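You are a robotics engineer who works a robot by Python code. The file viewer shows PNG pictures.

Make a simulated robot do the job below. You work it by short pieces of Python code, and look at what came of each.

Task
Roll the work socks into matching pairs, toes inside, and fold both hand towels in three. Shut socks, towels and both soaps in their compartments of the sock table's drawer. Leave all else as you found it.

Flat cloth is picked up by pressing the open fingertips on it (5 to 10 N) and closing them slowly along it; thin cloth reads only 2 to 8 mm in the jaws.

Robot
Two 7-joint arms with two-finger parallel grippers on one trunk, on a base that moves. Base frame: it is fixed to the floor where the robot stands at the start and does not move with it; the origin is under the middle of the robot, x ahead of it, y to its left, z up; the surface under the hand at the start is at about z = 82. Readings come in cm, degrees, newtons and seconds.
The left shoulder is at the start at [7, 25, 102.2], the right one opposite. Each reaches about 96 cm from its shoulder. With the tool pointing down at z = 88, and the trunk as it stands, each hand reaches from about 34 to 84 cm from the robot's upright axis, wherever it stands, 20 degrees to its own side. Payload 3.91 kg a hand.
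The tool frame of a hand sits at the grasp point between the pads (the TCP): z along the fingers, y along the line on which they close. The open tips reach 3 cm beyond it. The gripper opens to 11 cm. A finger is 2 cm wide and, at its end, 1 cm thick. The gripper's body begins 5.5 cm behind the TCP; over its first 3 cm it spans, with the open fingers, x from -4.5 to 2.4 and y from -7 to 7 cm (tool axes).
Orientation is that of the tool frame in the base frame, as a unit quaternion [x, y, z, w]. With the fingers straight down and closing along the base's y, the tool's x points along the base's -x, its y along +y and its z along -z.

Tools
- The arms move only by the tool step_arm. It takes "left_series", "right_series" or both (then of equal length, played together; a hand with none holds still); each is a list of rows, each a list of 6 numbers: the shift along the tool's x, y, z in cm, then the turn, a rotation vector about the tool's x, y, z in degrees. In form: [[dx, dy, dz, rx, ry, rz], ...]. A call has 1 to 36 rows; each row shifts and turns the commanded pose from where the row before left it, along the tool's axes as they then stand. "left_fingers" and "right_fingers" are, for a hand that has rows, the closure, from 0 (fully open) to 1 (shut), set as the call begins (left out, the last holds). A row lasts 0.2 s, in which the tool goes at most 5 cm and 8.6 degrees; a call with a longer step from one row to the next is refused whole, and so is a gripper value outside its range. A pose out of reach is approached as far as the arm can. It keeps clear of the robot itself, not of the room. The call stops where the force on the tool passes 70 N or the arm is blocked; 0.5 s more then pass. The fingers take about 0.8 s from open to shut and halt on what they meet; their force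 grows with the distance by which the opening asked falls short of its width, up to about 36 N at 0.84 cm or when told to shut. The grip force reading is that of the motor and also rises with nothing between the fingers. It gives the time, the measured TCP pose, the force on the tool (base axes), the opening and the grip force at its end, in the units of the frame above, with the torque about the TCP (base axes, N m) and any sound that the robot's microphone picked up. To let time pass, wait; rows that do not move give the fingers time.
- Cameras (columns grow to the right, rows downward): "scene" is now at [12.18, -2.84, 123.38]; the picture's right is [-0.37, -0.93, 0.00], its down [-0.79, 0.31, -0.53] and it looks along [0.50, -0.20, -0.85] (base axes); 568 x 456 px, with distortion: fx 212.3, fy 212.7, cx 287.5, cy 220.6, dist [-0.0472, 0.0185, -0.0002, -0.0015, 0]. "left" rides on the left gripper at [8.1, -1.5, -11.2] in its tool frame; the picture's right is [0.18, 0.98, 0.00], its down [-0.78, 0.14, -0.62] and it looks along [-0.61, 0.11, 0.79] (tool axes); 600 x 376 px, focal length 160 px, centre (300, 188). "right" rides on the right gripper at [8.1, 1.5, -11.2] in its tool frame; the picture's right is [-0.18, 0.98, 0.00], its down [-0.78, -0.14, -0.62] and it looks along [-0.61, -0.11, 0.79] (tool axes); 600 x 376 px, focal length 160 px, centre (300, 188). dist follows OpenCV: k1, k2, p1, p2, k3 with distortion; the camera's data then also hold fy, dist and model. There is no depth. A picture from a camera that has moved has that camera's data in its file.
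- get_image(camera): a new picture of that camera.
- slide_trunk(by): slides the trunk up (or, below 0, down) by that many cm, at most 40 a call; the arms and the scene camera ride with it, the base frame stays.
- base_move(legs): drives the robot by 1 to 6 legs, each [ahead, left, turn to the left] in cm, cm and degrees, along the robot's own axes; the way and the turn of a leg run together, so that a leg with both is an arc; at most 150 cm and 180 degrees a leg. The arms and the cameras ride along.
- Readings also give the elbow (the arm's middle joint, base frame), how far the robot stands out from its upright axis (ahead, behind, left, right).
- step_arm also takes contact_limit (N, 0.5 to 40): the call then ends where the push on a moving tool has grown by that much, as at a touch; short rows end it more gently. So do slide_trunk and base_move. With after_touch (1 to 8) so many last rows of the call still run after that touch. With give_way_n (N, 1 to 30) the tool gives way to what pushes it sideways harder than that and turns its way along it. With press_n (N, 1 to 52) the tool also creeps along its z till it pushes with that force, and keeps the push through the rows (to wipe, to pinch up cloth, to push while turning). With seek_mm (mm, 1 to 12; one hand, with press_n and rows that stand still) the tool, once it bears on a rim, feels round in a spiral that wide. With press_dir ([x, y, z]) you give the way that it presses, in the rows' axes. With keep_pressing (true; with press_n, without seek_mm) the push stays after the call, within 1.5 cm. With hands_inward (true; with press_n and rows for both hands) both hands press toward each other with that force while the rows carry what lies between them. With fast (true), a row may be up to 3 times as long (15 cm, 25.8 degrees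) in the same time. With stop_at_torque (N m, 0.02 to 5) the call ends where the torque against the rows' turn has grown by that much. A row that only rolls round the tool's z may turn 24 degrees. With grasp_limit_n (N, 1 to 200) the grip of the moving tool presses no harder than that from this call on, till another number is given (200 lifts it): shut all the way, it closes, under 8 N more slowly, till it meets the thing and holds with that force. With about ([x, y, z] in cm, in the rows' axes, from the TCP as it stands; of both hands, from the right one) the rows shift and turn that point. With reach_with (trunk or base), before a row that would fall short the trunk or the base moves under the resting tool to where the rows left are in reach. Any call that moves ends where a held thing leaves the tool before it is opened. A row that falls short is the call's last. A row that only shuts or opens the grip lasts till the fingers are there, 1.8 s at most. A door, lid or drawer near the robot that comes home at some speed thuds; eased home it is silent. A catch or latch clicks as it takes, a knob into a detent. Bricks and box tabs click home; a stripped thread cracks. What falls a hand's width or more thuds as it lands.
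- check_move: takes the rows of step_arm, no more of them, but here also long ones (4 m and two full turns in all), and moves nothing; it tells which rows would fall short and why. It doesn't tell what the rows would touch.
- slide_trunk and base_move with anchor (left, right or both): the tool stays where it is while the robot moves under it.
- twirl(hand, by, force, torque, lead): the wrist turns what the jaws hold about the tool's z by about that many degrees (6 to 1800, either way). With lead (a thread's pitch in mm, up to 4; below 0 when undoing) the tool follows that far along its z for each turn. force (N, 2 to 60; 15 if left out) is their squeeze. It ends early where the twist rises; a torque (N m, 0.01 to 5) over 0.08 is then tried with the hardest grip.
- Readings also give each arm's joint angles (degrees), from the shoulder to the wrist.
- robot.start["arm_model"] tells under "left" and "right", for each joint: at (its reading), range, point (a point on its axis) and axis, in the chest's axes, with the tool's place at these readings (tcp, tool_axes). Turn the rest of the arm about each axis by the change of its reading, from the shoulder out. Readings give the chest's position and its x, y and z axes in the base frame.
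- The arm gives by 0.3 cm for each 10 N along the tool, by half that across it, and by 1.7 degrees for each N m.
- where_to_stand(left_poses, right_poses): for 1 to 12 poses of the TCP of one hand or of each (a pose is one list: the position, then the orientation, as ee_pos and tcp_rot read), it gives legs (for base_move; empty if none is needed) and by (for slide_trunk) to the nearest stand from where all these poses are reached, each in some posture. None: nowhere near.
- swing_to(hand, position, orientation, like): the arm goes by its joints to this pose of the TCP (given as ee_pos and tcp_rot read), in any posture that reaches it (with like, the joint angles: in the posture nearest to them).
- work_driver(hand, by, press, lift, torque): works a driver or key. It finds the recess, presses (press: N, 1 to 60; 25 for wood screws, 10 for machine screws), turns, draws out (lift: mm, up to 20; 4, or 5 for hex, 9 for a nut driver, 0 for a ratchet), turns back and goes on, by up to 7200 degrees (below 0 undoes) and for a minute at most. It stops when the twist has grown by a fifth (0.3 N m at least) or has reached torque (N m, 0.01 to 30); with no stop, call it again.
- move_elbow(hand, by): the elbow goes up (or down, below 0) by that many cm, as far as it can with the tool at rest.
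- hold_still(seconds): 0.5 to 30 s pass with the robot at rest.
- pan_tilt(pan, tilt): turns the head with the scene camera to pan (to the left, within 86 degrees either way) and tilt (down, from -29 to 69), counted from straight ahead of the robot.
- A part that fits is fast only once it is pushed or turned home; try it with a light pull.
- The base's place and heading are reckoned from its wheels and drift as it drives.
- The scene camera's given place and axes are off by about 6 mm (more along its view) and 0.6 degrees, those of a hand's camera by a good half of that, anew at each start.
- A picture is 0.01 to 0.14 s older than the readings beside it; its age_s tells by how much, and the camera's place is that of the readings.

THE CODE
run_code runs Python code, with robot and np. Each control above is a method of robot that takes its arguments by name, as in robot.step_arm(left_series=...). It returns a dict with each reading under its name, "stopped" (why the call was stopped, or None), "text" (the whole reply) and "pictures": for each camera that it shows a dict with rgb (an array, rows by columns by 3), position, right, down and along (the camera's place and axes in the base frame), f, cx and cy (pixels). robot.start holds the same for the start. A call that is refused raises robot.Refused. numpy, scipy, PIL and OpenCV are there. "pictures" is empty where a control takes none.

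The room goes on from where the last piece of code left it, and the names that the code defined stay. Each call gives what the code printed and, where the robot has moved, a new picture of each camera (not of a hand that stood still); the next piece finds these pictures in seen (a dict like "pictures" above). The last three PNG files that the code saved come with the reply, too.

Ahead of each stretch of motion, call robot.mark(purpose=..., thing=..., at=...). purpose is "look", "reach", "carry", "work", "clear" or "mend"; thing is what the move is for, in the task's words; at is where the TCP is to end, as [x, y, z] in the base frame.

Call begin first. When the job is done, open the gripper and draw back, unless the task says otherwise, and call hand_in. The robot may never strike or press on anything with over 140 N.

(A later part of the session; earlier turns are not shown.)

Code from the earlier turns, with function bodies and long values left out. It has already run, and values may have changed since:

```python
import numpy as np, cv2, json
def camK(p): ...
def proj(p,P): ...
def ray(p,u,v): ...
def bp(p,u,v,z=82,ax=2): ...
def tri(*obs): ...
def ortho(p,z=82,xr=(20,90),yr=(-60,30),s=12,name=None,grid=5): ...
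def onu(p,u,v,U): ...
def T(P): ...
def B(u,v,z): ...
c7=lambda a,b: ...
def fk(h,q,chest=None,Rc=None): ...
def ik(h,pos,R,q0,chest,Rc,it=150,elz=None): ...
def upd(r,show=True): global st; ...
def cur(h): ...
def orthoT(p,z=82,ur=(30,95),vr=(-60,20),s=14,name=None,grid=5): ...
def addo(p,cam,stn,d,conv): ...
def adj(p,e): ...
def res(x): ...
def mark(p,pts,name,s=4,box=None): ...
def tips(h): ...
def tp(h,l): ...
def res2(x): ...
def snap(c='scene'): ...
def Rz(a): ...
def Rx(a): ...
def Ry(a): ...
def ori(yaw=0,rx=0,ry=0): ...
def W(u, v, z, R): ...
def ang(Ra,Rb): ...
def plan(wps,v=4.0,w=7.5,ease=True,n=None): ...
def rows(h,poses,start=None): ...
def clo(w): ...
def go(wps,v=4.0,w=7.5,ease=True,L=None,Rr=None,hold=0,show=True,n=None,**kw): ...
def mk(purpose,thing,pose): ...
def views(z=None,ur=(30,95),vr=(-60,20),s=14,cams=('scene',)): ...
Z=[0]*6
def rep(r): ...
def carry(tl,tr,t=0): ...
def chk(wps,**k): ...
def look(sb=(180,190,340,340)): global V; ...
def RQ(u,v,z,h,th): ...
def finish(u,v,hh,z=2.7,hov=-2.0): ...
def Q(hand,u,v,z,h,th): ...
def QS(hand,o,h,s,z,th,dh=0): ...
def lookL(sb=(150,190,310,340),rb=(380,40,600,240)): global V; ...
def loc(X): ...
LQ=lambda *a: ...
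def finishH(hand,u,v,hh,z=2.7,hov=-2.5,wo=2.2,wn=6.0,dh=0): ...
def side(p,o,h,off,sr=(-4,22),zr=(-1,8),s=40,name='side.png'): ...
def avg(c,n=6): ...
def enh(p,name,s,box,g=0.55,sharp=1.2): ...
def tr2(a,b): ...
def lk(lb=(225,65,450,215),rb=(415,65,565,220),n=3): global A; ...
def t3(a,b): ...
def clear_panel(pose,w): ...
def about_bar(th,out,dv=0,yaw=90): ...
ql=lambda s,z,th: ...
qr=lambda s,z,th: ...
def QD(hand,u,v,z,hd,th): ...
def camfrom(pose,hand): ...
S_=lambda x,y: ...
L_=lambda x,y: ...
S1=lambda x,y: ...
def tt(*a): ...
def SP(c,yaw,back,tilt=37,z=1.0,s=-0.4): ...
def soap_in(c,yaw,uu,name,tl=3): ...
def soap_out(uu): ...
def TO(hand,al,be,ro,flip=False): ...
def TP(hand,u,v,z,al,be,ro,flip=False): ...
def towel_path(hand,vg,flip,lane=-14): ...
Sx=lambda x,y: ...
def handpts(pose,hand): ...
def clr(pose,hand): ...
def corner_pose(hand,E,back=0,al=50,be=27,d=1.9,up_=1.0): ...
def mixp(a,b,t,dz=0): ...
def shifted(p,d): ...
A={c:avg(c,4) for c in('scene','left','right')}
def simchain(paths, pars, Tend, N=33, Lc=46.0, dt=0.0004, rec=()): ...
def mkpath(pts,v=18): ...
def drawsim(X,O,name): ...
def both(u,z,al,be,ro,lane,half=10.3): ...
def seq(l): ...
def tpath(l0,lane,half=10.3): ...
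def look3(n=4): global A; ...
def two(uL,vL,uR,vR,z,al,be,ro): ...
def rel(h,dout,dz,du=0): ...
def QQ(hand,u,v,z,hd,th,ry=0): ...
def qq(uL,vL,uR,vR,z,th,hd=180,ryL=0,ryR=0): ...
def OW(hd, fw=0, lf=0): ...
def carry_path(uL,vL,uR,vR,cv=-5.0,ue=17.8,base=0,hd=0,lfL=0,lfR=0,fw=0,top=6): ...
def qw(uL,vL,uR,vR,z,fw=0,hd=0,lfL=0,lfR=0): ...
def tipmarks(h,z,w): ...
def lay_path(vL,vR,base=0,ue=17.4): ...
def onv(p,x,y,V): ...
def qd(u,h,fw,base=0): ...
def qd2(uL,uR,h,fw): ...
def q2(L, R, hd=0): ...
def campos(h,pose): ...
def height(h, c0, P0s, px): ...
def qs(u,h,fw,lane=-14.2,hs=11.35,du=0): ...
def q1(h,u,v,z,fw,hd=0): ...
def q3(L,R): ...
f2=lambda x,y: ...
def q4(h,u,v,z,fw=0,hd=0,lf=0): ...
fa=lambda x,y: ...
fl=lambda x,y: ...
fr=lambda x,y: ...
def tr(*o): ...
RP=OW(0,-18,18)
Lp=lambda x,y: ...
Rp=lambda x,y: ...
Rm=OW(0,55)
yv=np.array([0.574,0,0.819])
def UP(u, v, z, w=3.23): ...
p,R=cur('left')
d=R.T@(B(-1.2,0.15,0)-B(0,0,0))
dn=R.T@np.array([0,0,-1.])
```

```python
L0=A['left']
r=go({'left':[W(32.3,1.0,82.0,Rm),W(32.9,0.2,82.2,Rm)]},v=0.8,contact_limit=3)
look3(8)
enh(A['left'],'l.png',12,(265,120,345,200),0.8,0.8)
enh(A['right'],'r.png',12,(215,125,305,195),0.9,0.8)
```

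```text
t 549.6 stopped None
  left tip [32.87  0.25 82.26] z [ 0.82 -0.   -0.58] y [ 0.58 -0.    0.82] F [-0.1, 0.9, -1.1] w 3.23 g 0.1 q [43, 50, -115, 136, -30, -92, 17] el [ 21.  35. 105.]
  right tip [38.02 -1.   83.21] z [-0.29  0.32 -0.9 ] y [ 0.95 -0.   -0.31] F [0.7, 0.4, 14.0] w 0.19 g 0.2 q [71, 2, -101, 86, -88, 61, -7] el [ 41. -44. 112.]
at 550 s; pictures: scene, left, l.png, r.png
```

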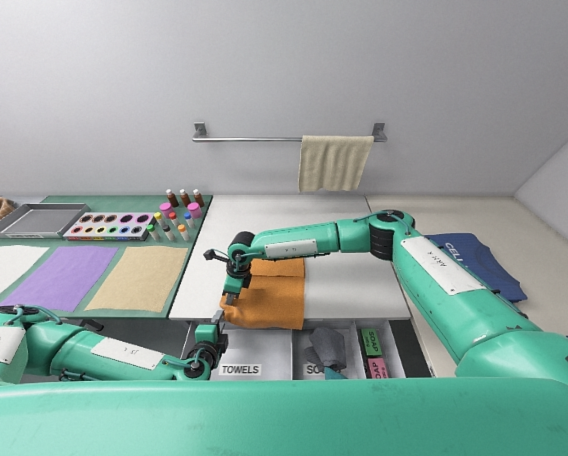

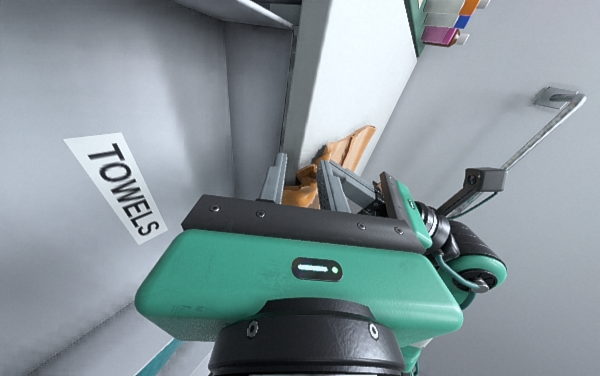

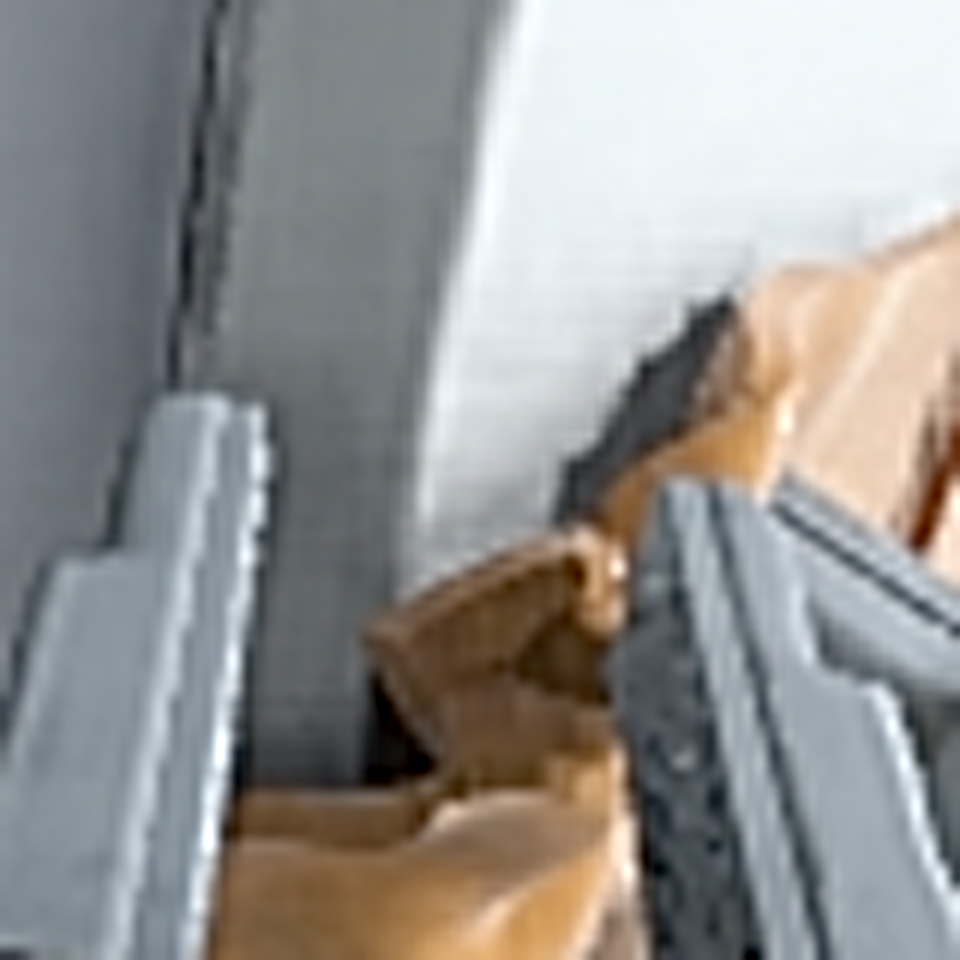

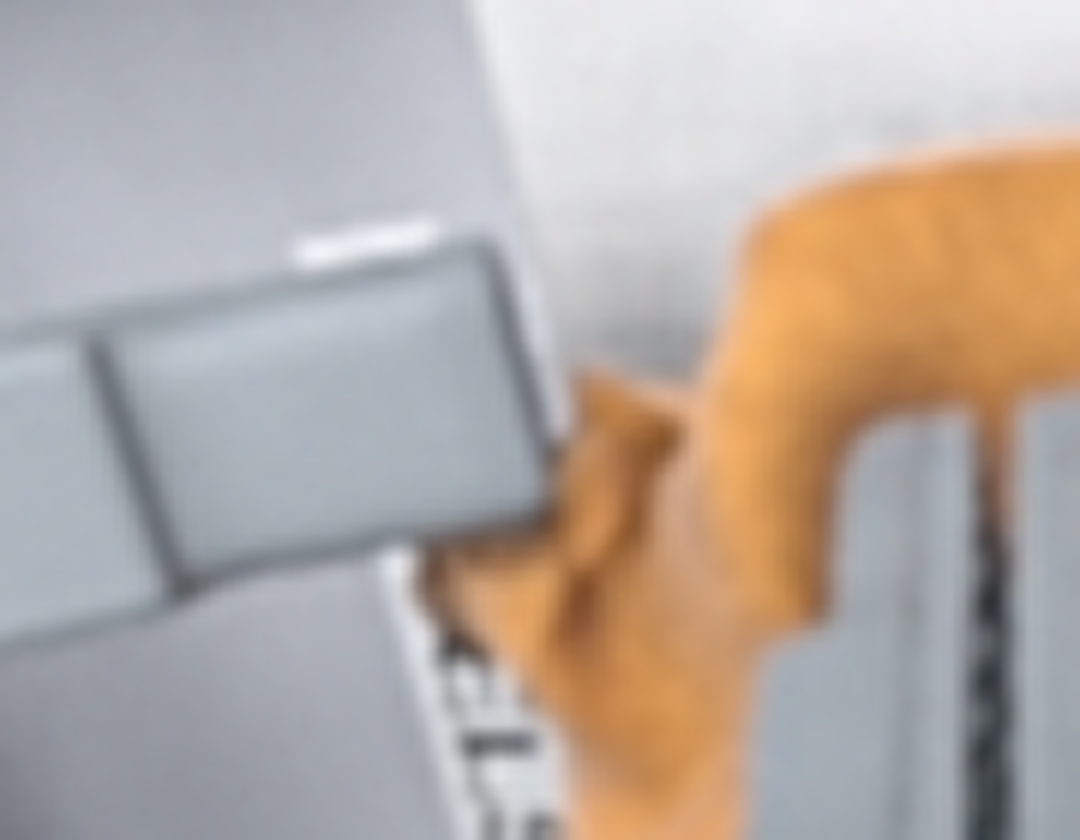

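```python
Lp=lambda x,y:(A['left'],265+x/12-0.5,120+y/12-0.5)
Rp=lambda x,y:(A['right'],215+x/12-0.5,125+y/12-0.5)
for n,a,b in [('Q',(580,540),(580,380)),('P1?',(365,635),(580,380)),('top',(440,790),(430,570)),('top2',(230,840),(430,570)),('P3',(745,300),(750,235)),('e',(600,520),(690,400))]:
    P,e=tri(Lp(*a),Rp(*b)); print(n,T(P).round(2),e)
for z in (81.2,81.6,82.0,82.4):
    print(z,T(bp(*Lp(365,635),z)).round(2))
enh(A['scene'],'s.png',22,(205,300,245,335),0.9,0.8)
```

```text
Q [33.83  0.47 83.02] [0.14, 0.14]
P1? [32.6  -0.09 81.75] [0.61, 0.61]
top [31.8  -1.06 83.26] [0.15, 0.15]
top2 [30.6  -1.48 82.03] [0.31, 0.31]
P3 [35.99  1.77 83.06] [0.21, 0.21]
e [34.75  0.17 82.76] [0.1, 0.1]
81.2 [33.66 -1.56 81.2 ]
81.6 [32.99 -1.06 81.6 ]
82.0 [32.32 -0.57 82.  ]
82.4 [ 3.165e+01 -8.000e-02  8.240e+01]
at 550 s; pictures: s.png
```

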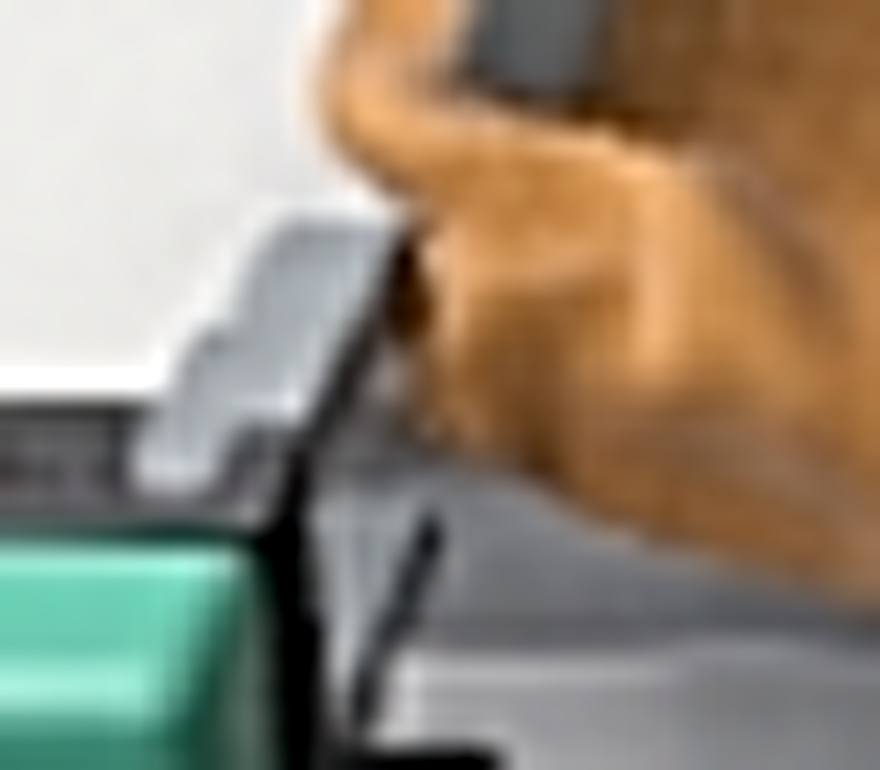

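```python
r=go({'left':[W(33.0,-0.45,82.3,Rm)]},v=0.8,contact_limit=3)
r=upd(robot.step_arm(left_series=[Z],left_fingers=1.0,grasp_limit_n=20))
look3(8)
enh(A['left'],'l.png',12,(265,120,345,200),0.8,0.8)
enh(A['right'],'r.png',12,(215,125,305,195),0.9,0.8)
```

```text
t 550.4 stopped None
  left tip [33.11 -0.47 82.28] z [ 0.82  0.   -0.57] y [ 0.57 -0.    0.82] F [-0.1, 0.9, -1.1] w 3.23 g 0.1 q [43, 48, -114, 135, -30, -93, 16] el [ 22.  35. 104.]
  right tip [38.02 -1.   83.21] z [-0.29  0.32 -0.9 ] y [ 0.95 -0.   -0.31] F [0.7, 0.4, 13.9] w 0.19 g 0.0 q [71, 2, -101, 86, -88, 61, -7] el [ 41. -44. 112.]
t 552.0 stopped None
  left tip [32.99 -0.47 82.36] z [ 0.83  0.   -0.56] y [ 0.56 -0.    0.83] F [-1.1, 1.0, 1.0] w 0.27 g 17.1 q [43, 48, -114, 135, -30, -94, 16] el [ 22.  35. 104.]
  right tip [37.99 -1.   83.21] z [-0.29  0.32 -0.9 ] y [ 0.95 -0.   -0.31] F [2.8, 0.4, 15.6] w 0.21 g 0.0 q [71, 2, -101, 86, -88, 61, -7] el [ 41. -44. 112.]
at 552 s; pictures: scene, left, l.png, r.png
```

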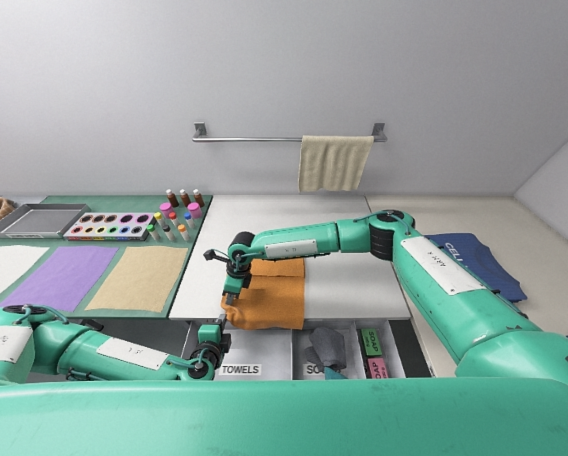

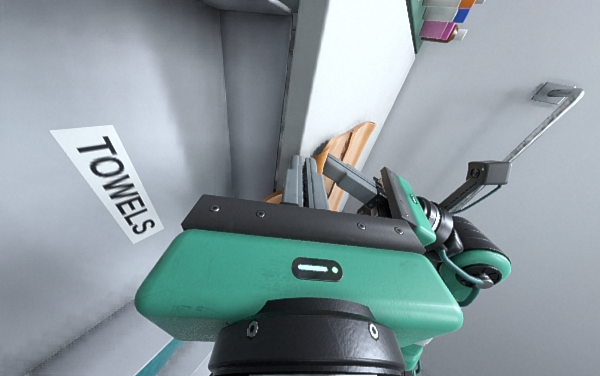

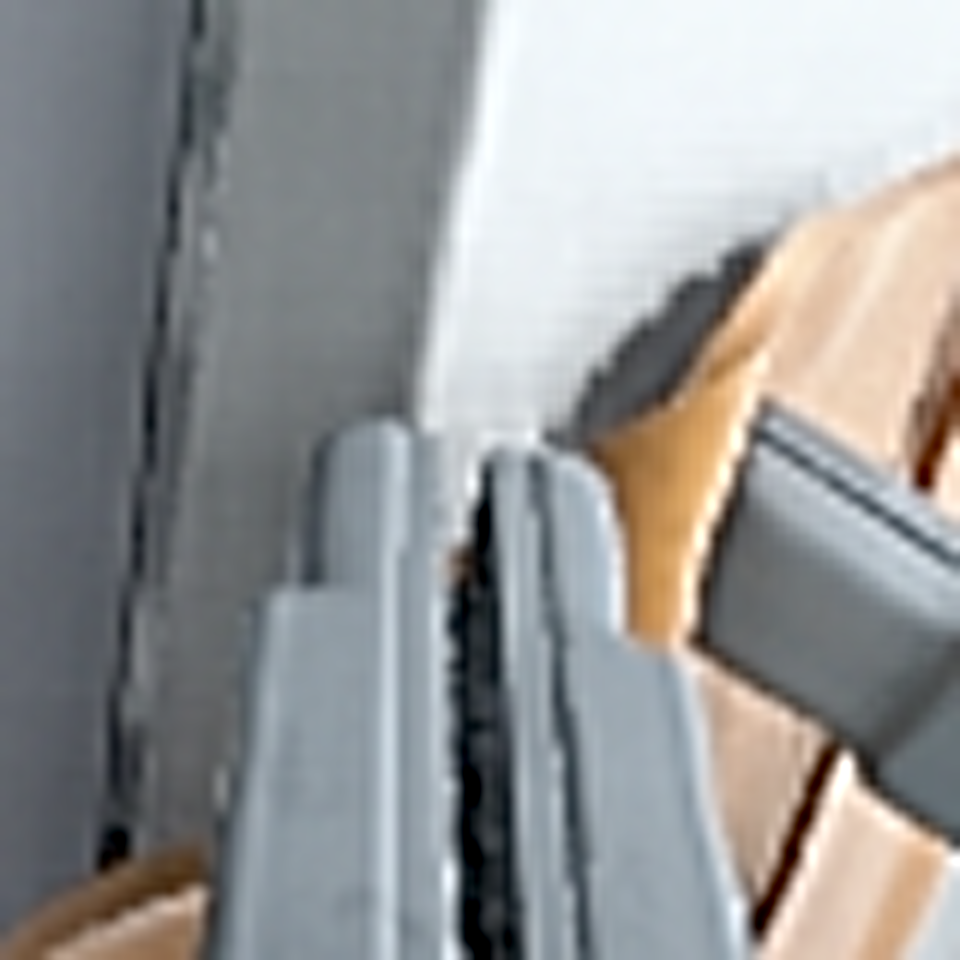

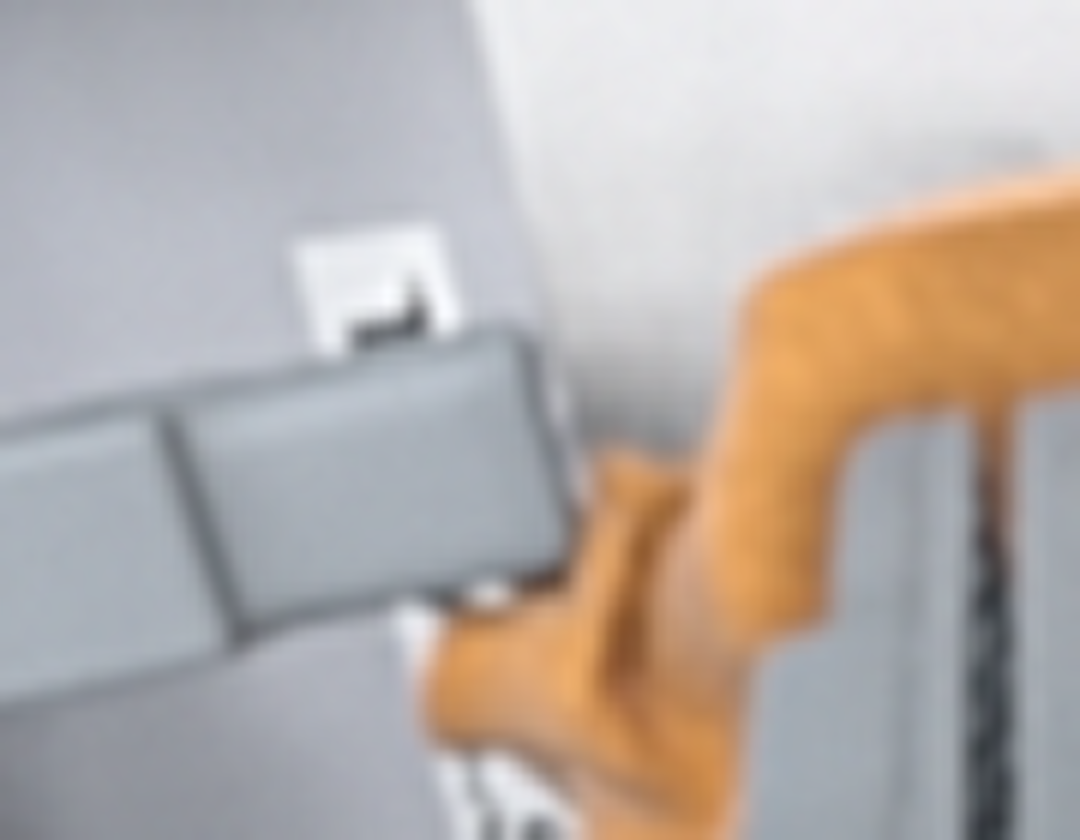

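```python
r=go({'left':[W(31.2,0.3,82.7,Rm),W(29.4,1.2,82.7,Rm)]},v=0.7,contact_limit=8)
look3(8)
enh(A['left'],'l.png',12,(275,120,355,200),0.8,0.8)
enh(A['right'],'r.png',12,(215,125,305,195),0.9,0.8)
enh(A['scene'],'s.png',18,(200,295,255,340),0.9,0.8)
```

```text
t 554.1 stopped None
  left tip [29.61  1.15 82.68] z [ 0.82  0.   -0.58] y [0.58 0.   0.82] F [4.4, 0.3, -1.3] w 0.27 g 17.7 q [40, 51, -118, 138, -35, -95, 18] el [ 20.  36. 104.]
  right tip [37.78 -0.95 83.19] z [-0.29  0.32 -0.9 ] y [ 0.95 -0.   -0.31] F [-2.4, 0.3, 15.8] w 0.13 g 0.0 q [71, 2, -101, 86, -88, 61, -7] el [ 41. -44. 112.]
at 554 s; pictures: scene, left, l.png, r.png, s.png
```

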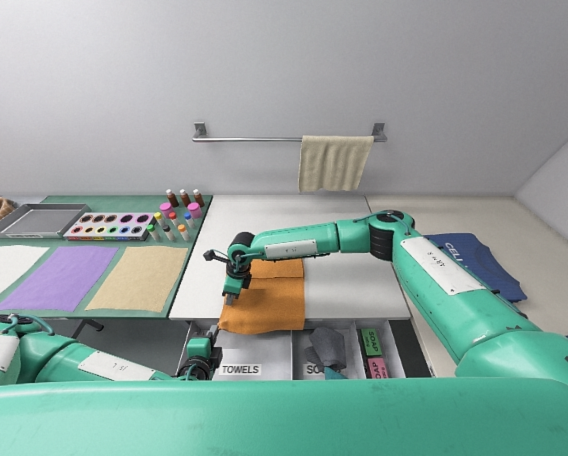

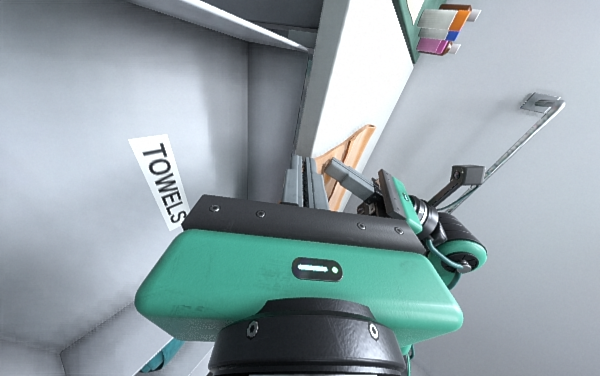

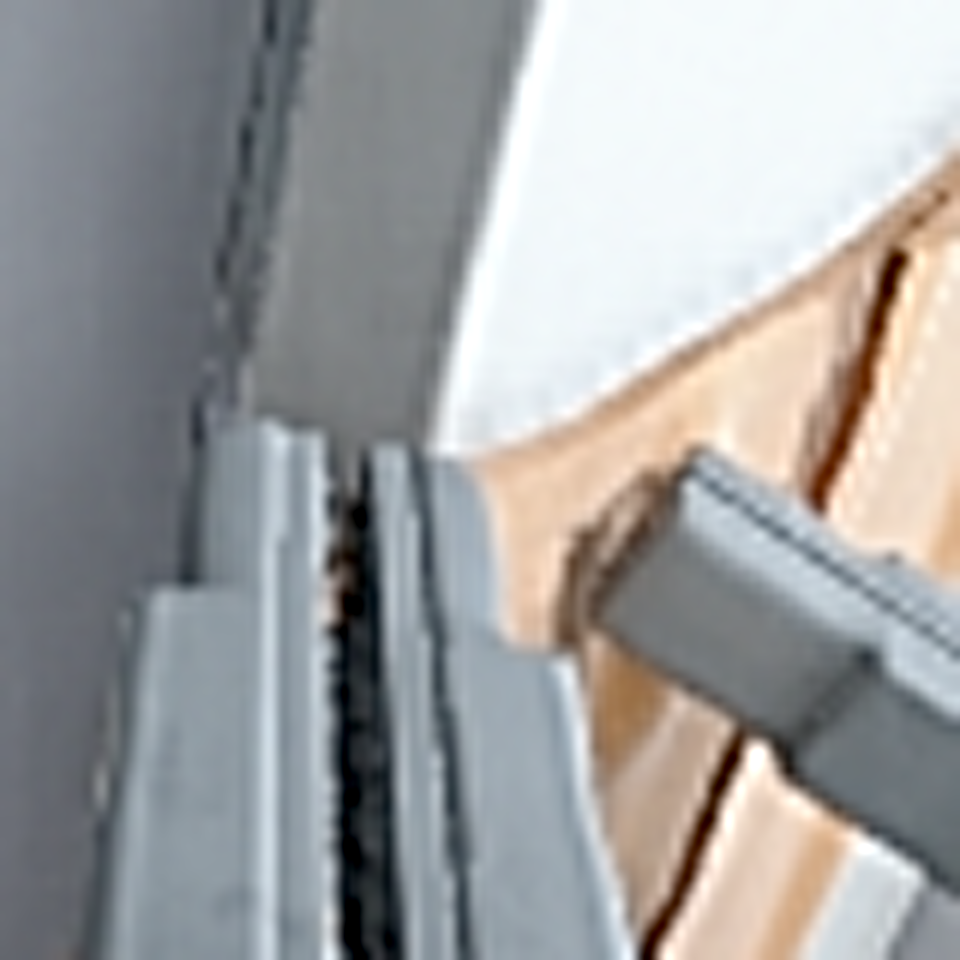

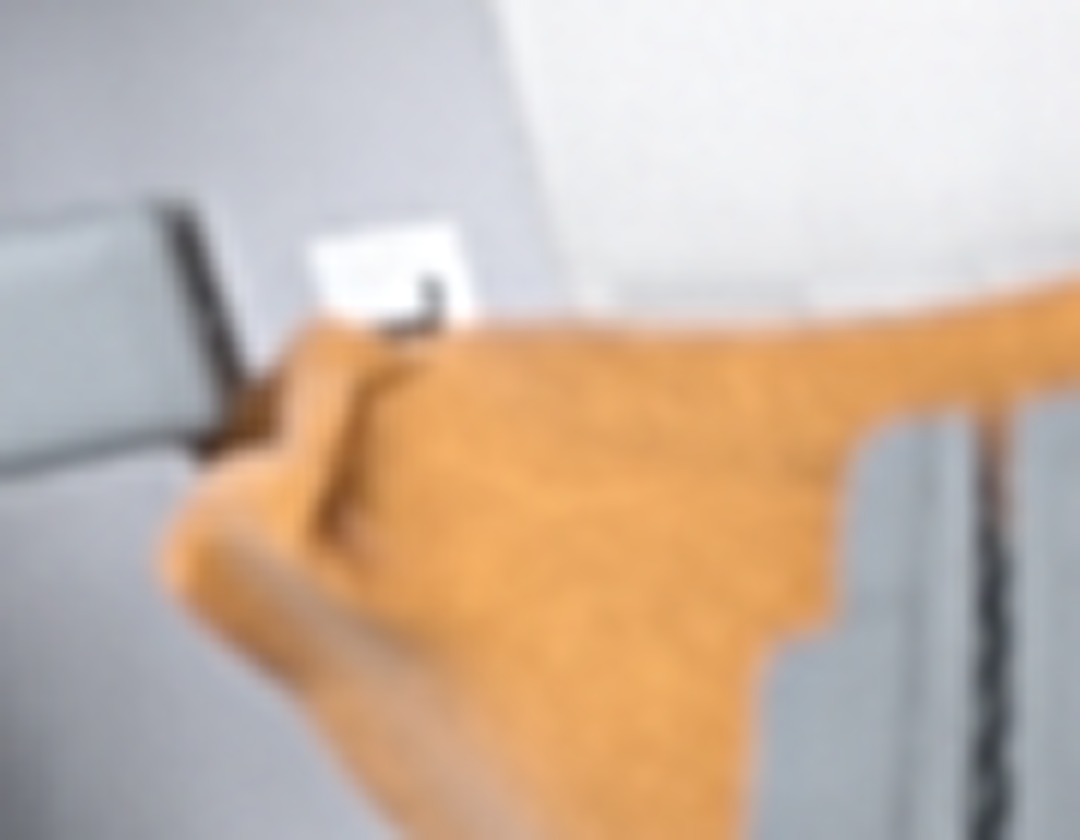

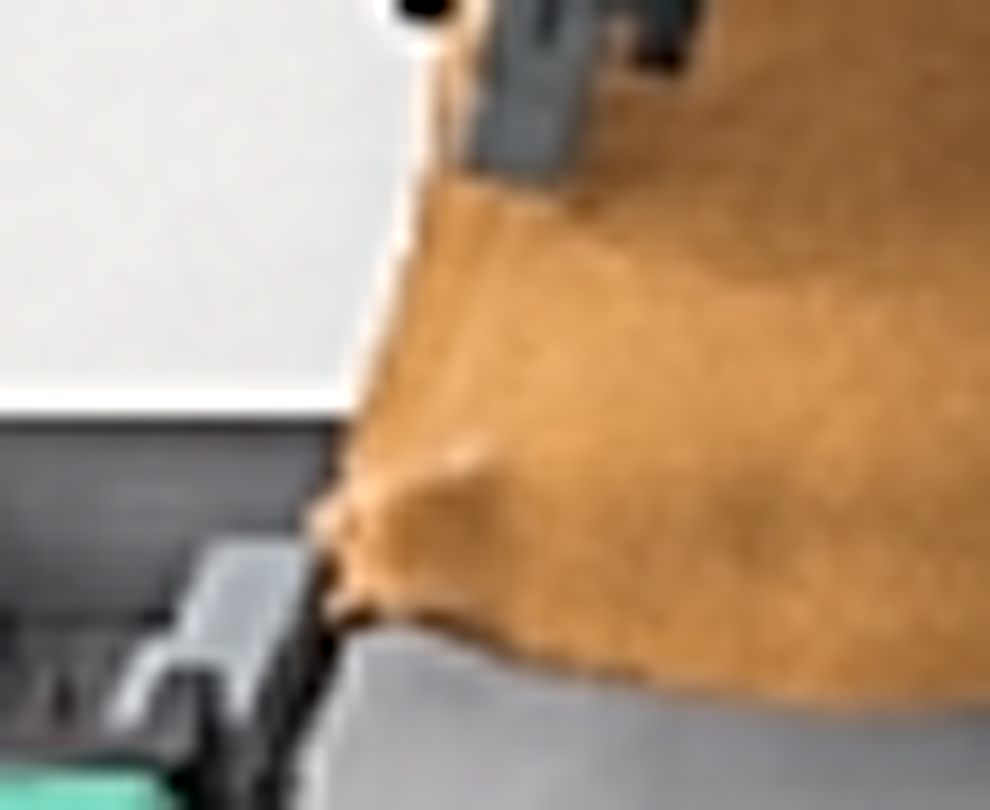

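```python
r=go({'left':[W(28.2,1.5,82.7,Rm)]},v=0.35,contact_limit=8)
look3(8)
enh(A['left'],'l.png',12,(275,120,355,200),0.8,0.8)
enh(A['right'],'r.png',12,(205,125,305,195),0.9,0.8)
enh(A['scene'],'s.png',18,(200,295,255,340),0.9,0.8)
```

```text
t 556.1 stopped stopped in row 5 (left hand): the force on the tool changed by as much as was asked; the commanded pose now lies on the row's line, as far along as the tool got
  left tip [28.71  1.4  82.68] z [ 0.82 -0.   -0.57] y [0.57 0.   0.82] F [8.1, -0.4, -1.4] w 0.29 g 18.6 q [39, 52, -118, 139, -37, -95, 18] el [ 19.  36. 104.]
  right tip [37.48 -0.79 83.15] z [-0.3   0.31 -0.9 ] y [ 0.95  0.   -0.32] F [-8.1, 0.5, 18.9] w 0.06 g 0.0 q [71, 2, -101, 86, -88, 61, -7] el [ 41. -44. 112.]
at 556 s; pictures: scene, right, left, l.png, r.png, s.png
```

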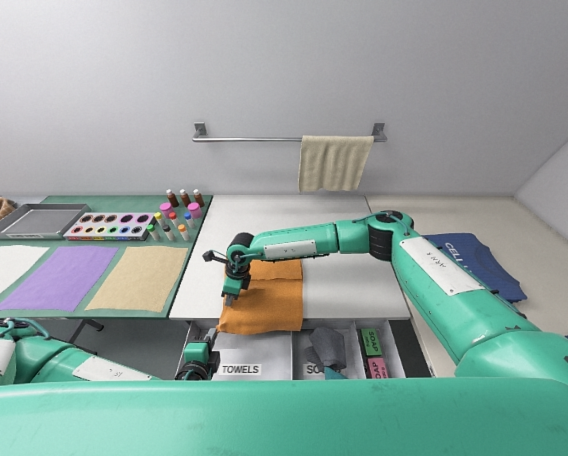

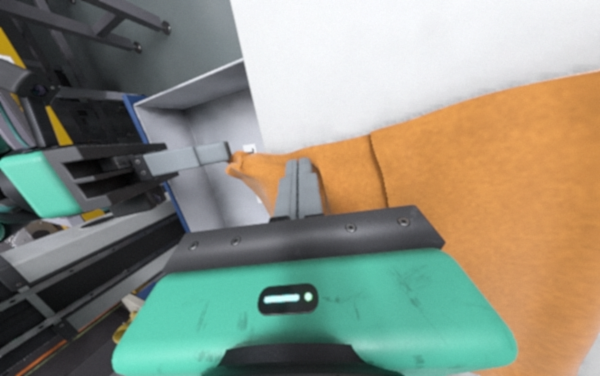

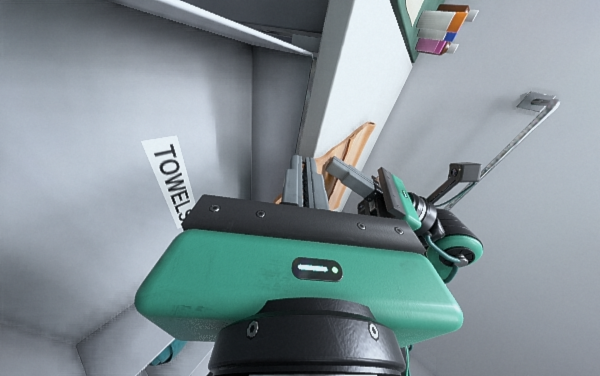

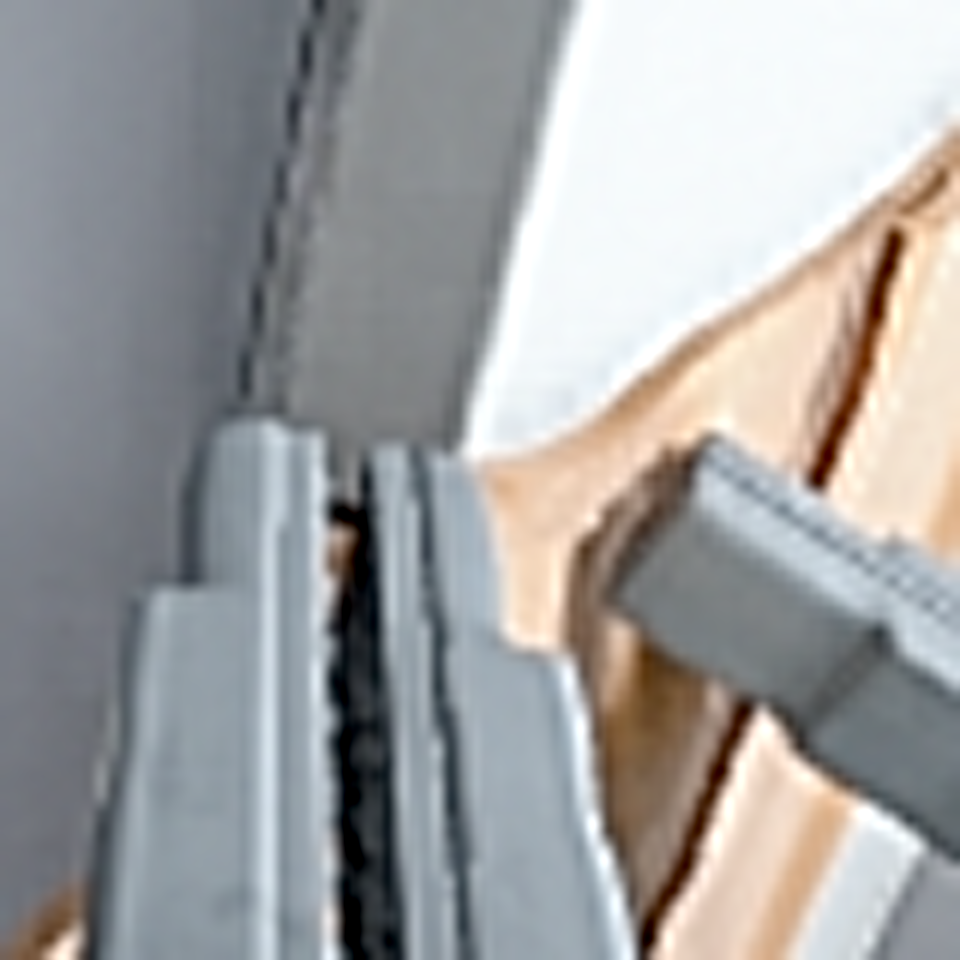

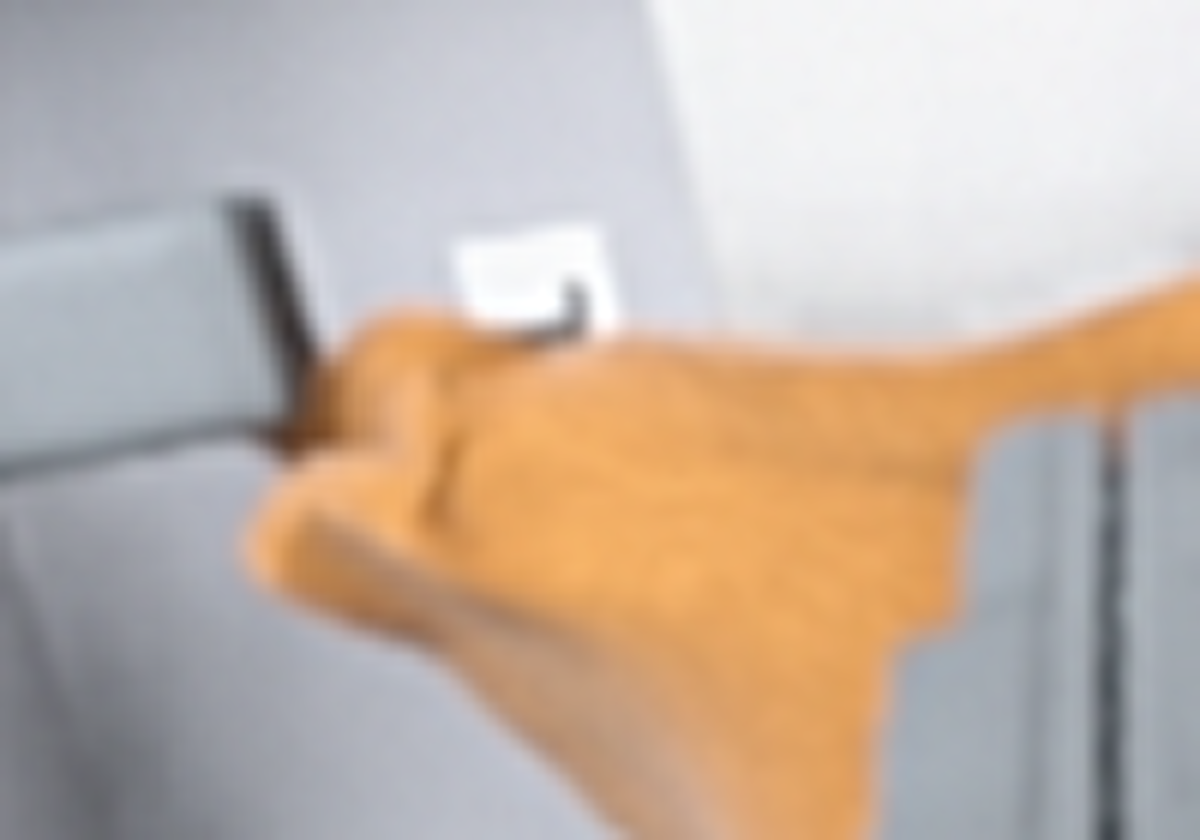

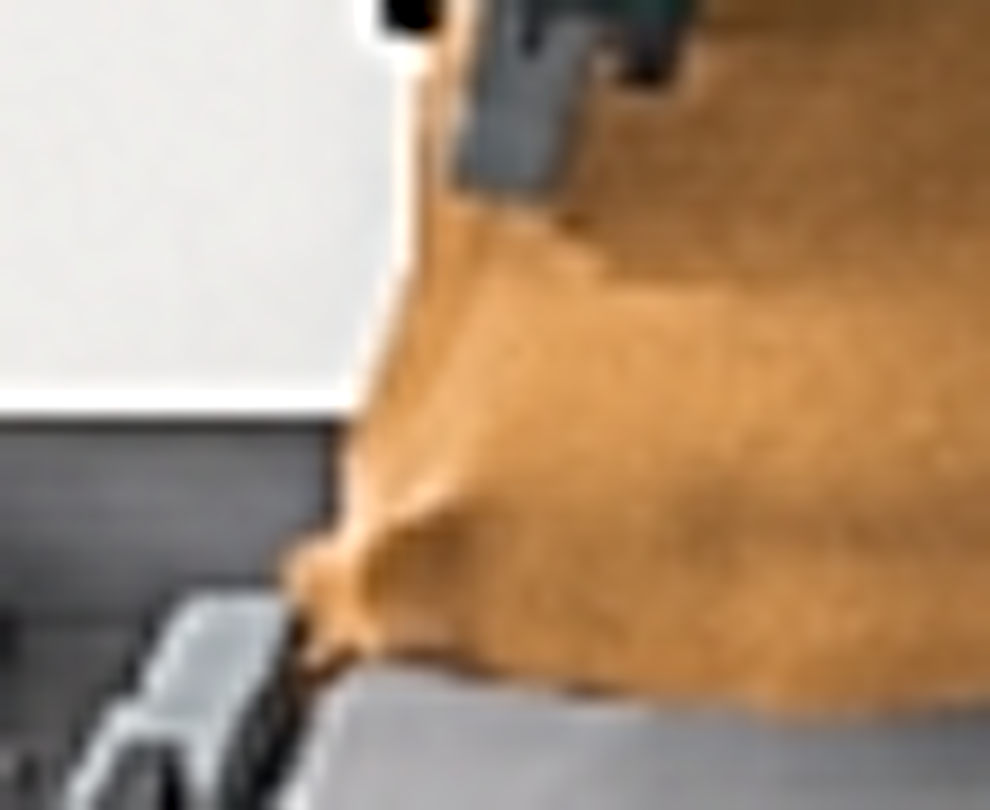

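```python
r=go({'left':[W(27.2,2.0,82.9,Rm)]},v=0.35,contact_limit=8)
look3(8)
enh(A['right'],'r.png',12,(205,125,305,195),0.9,0.8)
enh(A['scene'],'s.png',18,(200,295,255,340),0.9,0.8)
```

```text
t 557.8 stopped stopped in row 6 (left hand): the force on the tool changed by as much as was asked; the commanded pose now lies on the row's line, as far along as the tool got
  left tip [28.34  1.61 82.79] z [ 0.83 -0.   -0.56] y [0.56 0.   0.83] F [9.0, -0.6, -1.6] w 0.29 g 17.9 q [39, 52, -118, 139, -38, -96, 18] el [ 19.  36. 104.]
  right tip [37.26 -0.69 83.14] z [-0.31  0.31 -0.9 ] y [ 0.95  0.   -0.32] F [-11.8, 1.8, 18.4] w 0.0 g 0.0 q [71, 2, -101, 86, -88, 61, -7] el [ 41. -44. 111.]
at 558 s; pictures: scene, left, r.png, s.png
```

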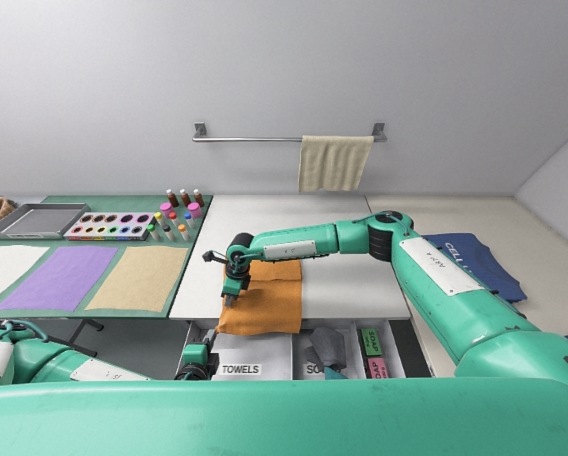

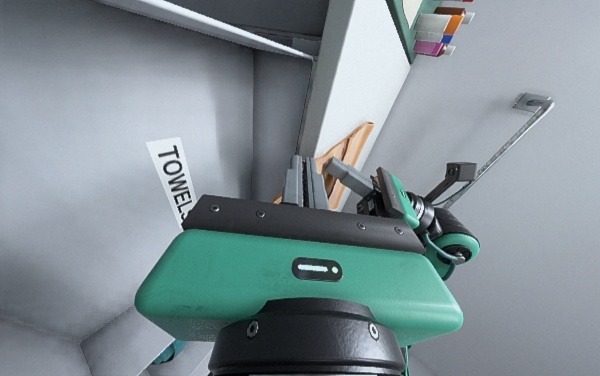

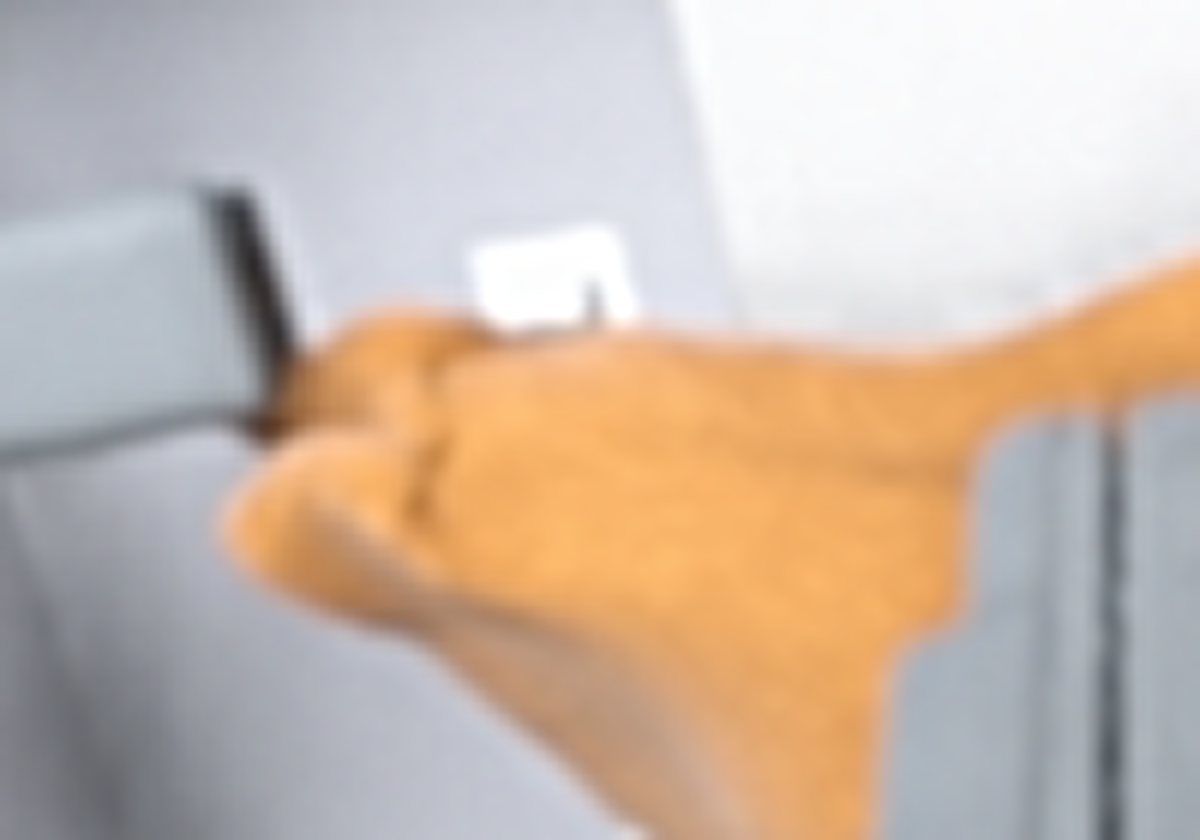

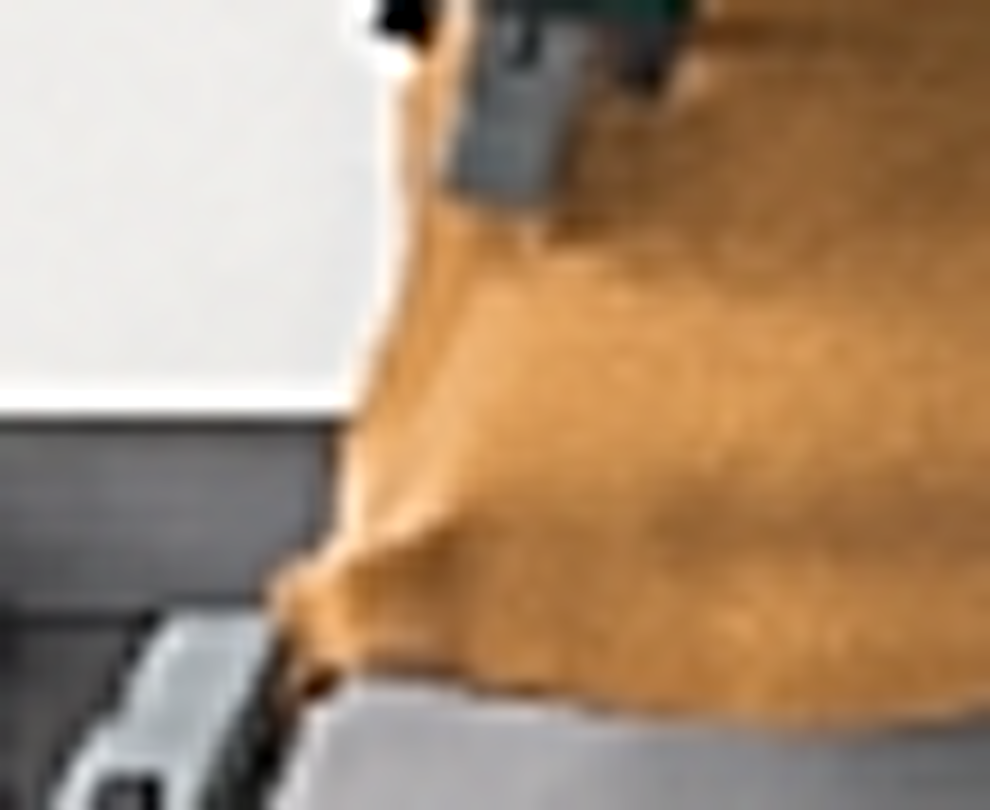

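```python
l1=W(29.7,1.3,82.7,Rm)
pr=cur('right')
wl=[l1,l1,l1,l1]
wr=[W(37.8,-0.9,83.5,RP),W(38.0,-2.5,87.0,RP),q4('right',33,-15,8,18,0,5),q4('right',26.3,-21.5,2.6,50)]
c=chk({'left':wl,'right':wr}); print(c['text'][:300])
if 'every row' in c['text']:
    mk('reach','orange towel',wr[-1])
    r=go({'left':wl[:1],'right':wr[:1]},v=0.8)
    r=go({'right':wr[1:]},v=4,Rr=None)
    look3(8)
    enh(A['right'],'r.png',6,(220,100,380,220),0.9,0.8)
    orthoT(A['scene'],82.2,(24,68),(-36,8),20,'o.png')
```

```text
13 rows: right hand would fall short: row 11, 12, 13 (row 11: the arm would meet the robot's body; short by 0.9 cm and 2.0 degrees; another posture of the arm reaches the last pose; with reach_with the robot looks for a place from which the rows are in reach)
right hand would fall short: row 11, 12, 13 (row 11: the arm would meet the robot's body; short by 0.9 cm and 2.0 degrees; another posture of the arm reaches the last pose; with reach_with the robot looks for a place from which the rows are in reach)
at 558 s; pictures: scene
```

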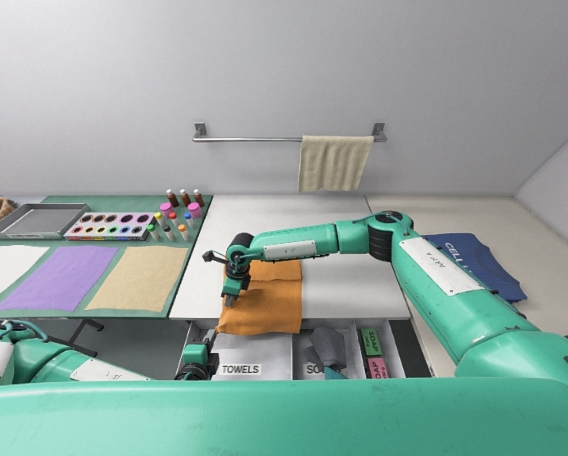

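```python
for fw,lf,hd in [(50,15,0),(50,25,0),(45,0,0),(40,0,0),(55,0,20),(55,0,35),(60,0,40),(50,0,25)]:
    e=q4('right',26.5,-21.8,2.0,fw,hd,lf)
    wr=[W(37.8,-0.9,83.5,RP),W(38.0,-2.5,87.0,RP),q4('right',33,-15,8,18,hd/2,5+lf/2),e]
    c=chk({'left':wl,'right':wr}); print(fw,lf,hd,(e[1][:,2]).round(2),(e[1][:,1]).round(2),c['text'][:130].replace('\n',' | '))
```

```text
12 rows: right hand would fall short: row 11, 12 (row 11: joint 3, 5 at its end (1 is at the shoulder); short by 1.2 cm and 3.0 degrees; another posture of the arm reaches the last pose; with reach_with the robot looks for a place from which the rows are in reach)
50 15 0 [ 0.71  0.32 -0.62] [0.64 0.06 0.77] right hand would fall short: row 11, 12 (row 11: joint 3, 5 at its end (1 is at the shoulder); short by 1.2 cm and 3.0 degrees; an
12 rows: right hand would fall short: row 9, 10, 11, 12 (row 9: joint 5 at its end (1 is at the shoulder); short by 0.6 cm and 2.0 degrees; another posture of the arm reaches the last pose; with reach_with the robot looks for a place from which the rows are in reach)
50 25 0 [ 0.65  0.48 -0.58] [0.64 0.06 0.77] right hand would fall short: row 9, 10, 11, 12 (row 9: joint 5 at its end (1 is at the shoulder); short by 0.6 cm and 2.0 degrees;
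12 rows: every row is in reach
45 0 0 [ 0.7   0.06 -0.71] [0.7  0.06 0.71] every row is in reach
11 rows: every row is in reach
40 0 0 [ 0.64  0.06 -0.77] [0.76 0.07 0.64] every row is in reach
14 rows: right hand would fall short: row 12, 13, 14 (row 12: the arm would meet the robot's body; short by 2.2 cm and 6.0 degrees; another posture of the arm reaches the last pose; with reach_with the robot looks for a place from which the rows are in reach)
55 0 20 [ 0.82  0.07 -0.57] [0.51 0.39 0.77] right hand would fall short: row 12, 13, 14 (row 12: the arm would meet the robot's body; short by 2.2 cm and 6.0 degrees; another
15 rows: right hand would fall short: row 12, 13, 14, 15 (row 12: the arm would meet the robot's body; short by 0.3 cm and 1.0 degrees; another posture of the arm reaches the last pose; with reach_with the robot looks for a place from which the rows are in reach)
55 0 35 [ 0.82  0.07 -0.57] [0.42 0.61 0.67] right hand would fall short: row 12, 13, 14, 15 (row 12: the arm would meet the robot's body; short by 0.3 cm and 1.0 degrees; ano
16 rows: right hand would fall short: row 13, 14, 15, 16 (row 13: the arm would meet the robot's body; short by 1.8 cm and 6.0 degrees; another posture of the arm reaches the last pose; with reach_with the robot looks for a place from which the rows are in reach)
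60 0 40 [ 0.86  0.08 -0.5 ] [0.32 0.67 0.66] right hand would fall short: row 13, 14, 15, 16 (row 13: the arm would meet the robot's body; short by 1.8 cm and 6.0 degrees; ano
14 rows: right hand would fall short: row 12, 13, 14 (row 12: the arm would meet the robot's body; short by 1.0 cm and 2.0 degrees; another posture of the arm reaches the last pose; with reach_with the robot looks for a place from which the rows are in reach)
50 0 25 [ 0.76  0.07 -0.64] [0.54 0.47 0.69] right hand would fall short: row 12, 13, 14 (row 12: the arm would meet the robot's body; short by 1.0 cm and 2.0 degrees; another
at 558 s; pictures: scene
```

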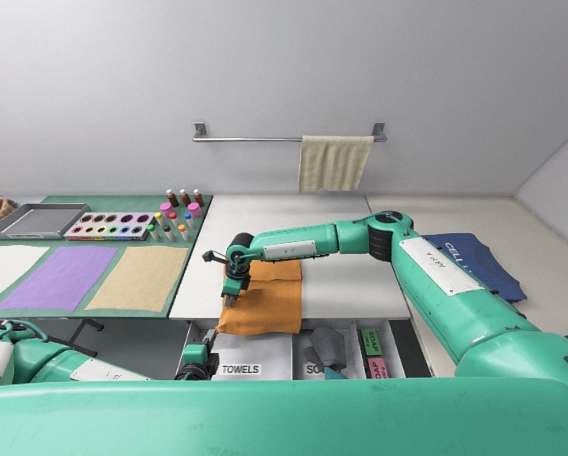

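```python
wr=[W(37.8,-0.9,83.5,RP),W(38.0,-2.5,87.0,RP),q4('right',33,-15,8,18,0,5),q4('right',27.0,-21.5,2.6,45)]
mk('reach','orange towel',wr[-1])
r=go({'left':wl[:1],'right':wr[:1]},v=0.8,show=False)
r=go({'right':wr[1:2]},v=3,show=False,ease=False)
r=go({'right':wr[2:]},v=4,Rr=4.0)
look3(8)
enh(A['right'],'r.png',6,(220,100,380,220),0.9,0.8)
enh(A['left'],'l.png',6,(220,100,380,220),0.9,0.8)
orthoT(A['scene'],82.2,(24,68),(-36,8),20,'o.png')
```

```text
t 561.7 stopped None
  left tip [29.44  1.29 82.59] z [ 0.81  0.01 -0.59] y [ 0.59 -0.01  0.81] F [-0.2, 0.9, -1.0] w 0.25 g 21.9 q [40, 52, -117, 138, -34, -95, 16] el [ 19.  36. 104.]
  right tip [ 28.82 -19.97  87.31] z [ 0.61  0.02 -0.79] y [ 0.79 -0.01  0.61] F [-0.6, 0.2, 0.3] w 4.03 g 0.1 q [82, -1, -129, 135, -147, 101, 57] el [ 42. -42. 118.]
   ["right hand out of reach, approached as far as the arm can: row 9 (row 9: the arm would meet the robot's body; short by 1.5 cm and 3.0 degrees)"]
at 562 s; pictures: scene, right, left, r.png, l.png, o.png
```

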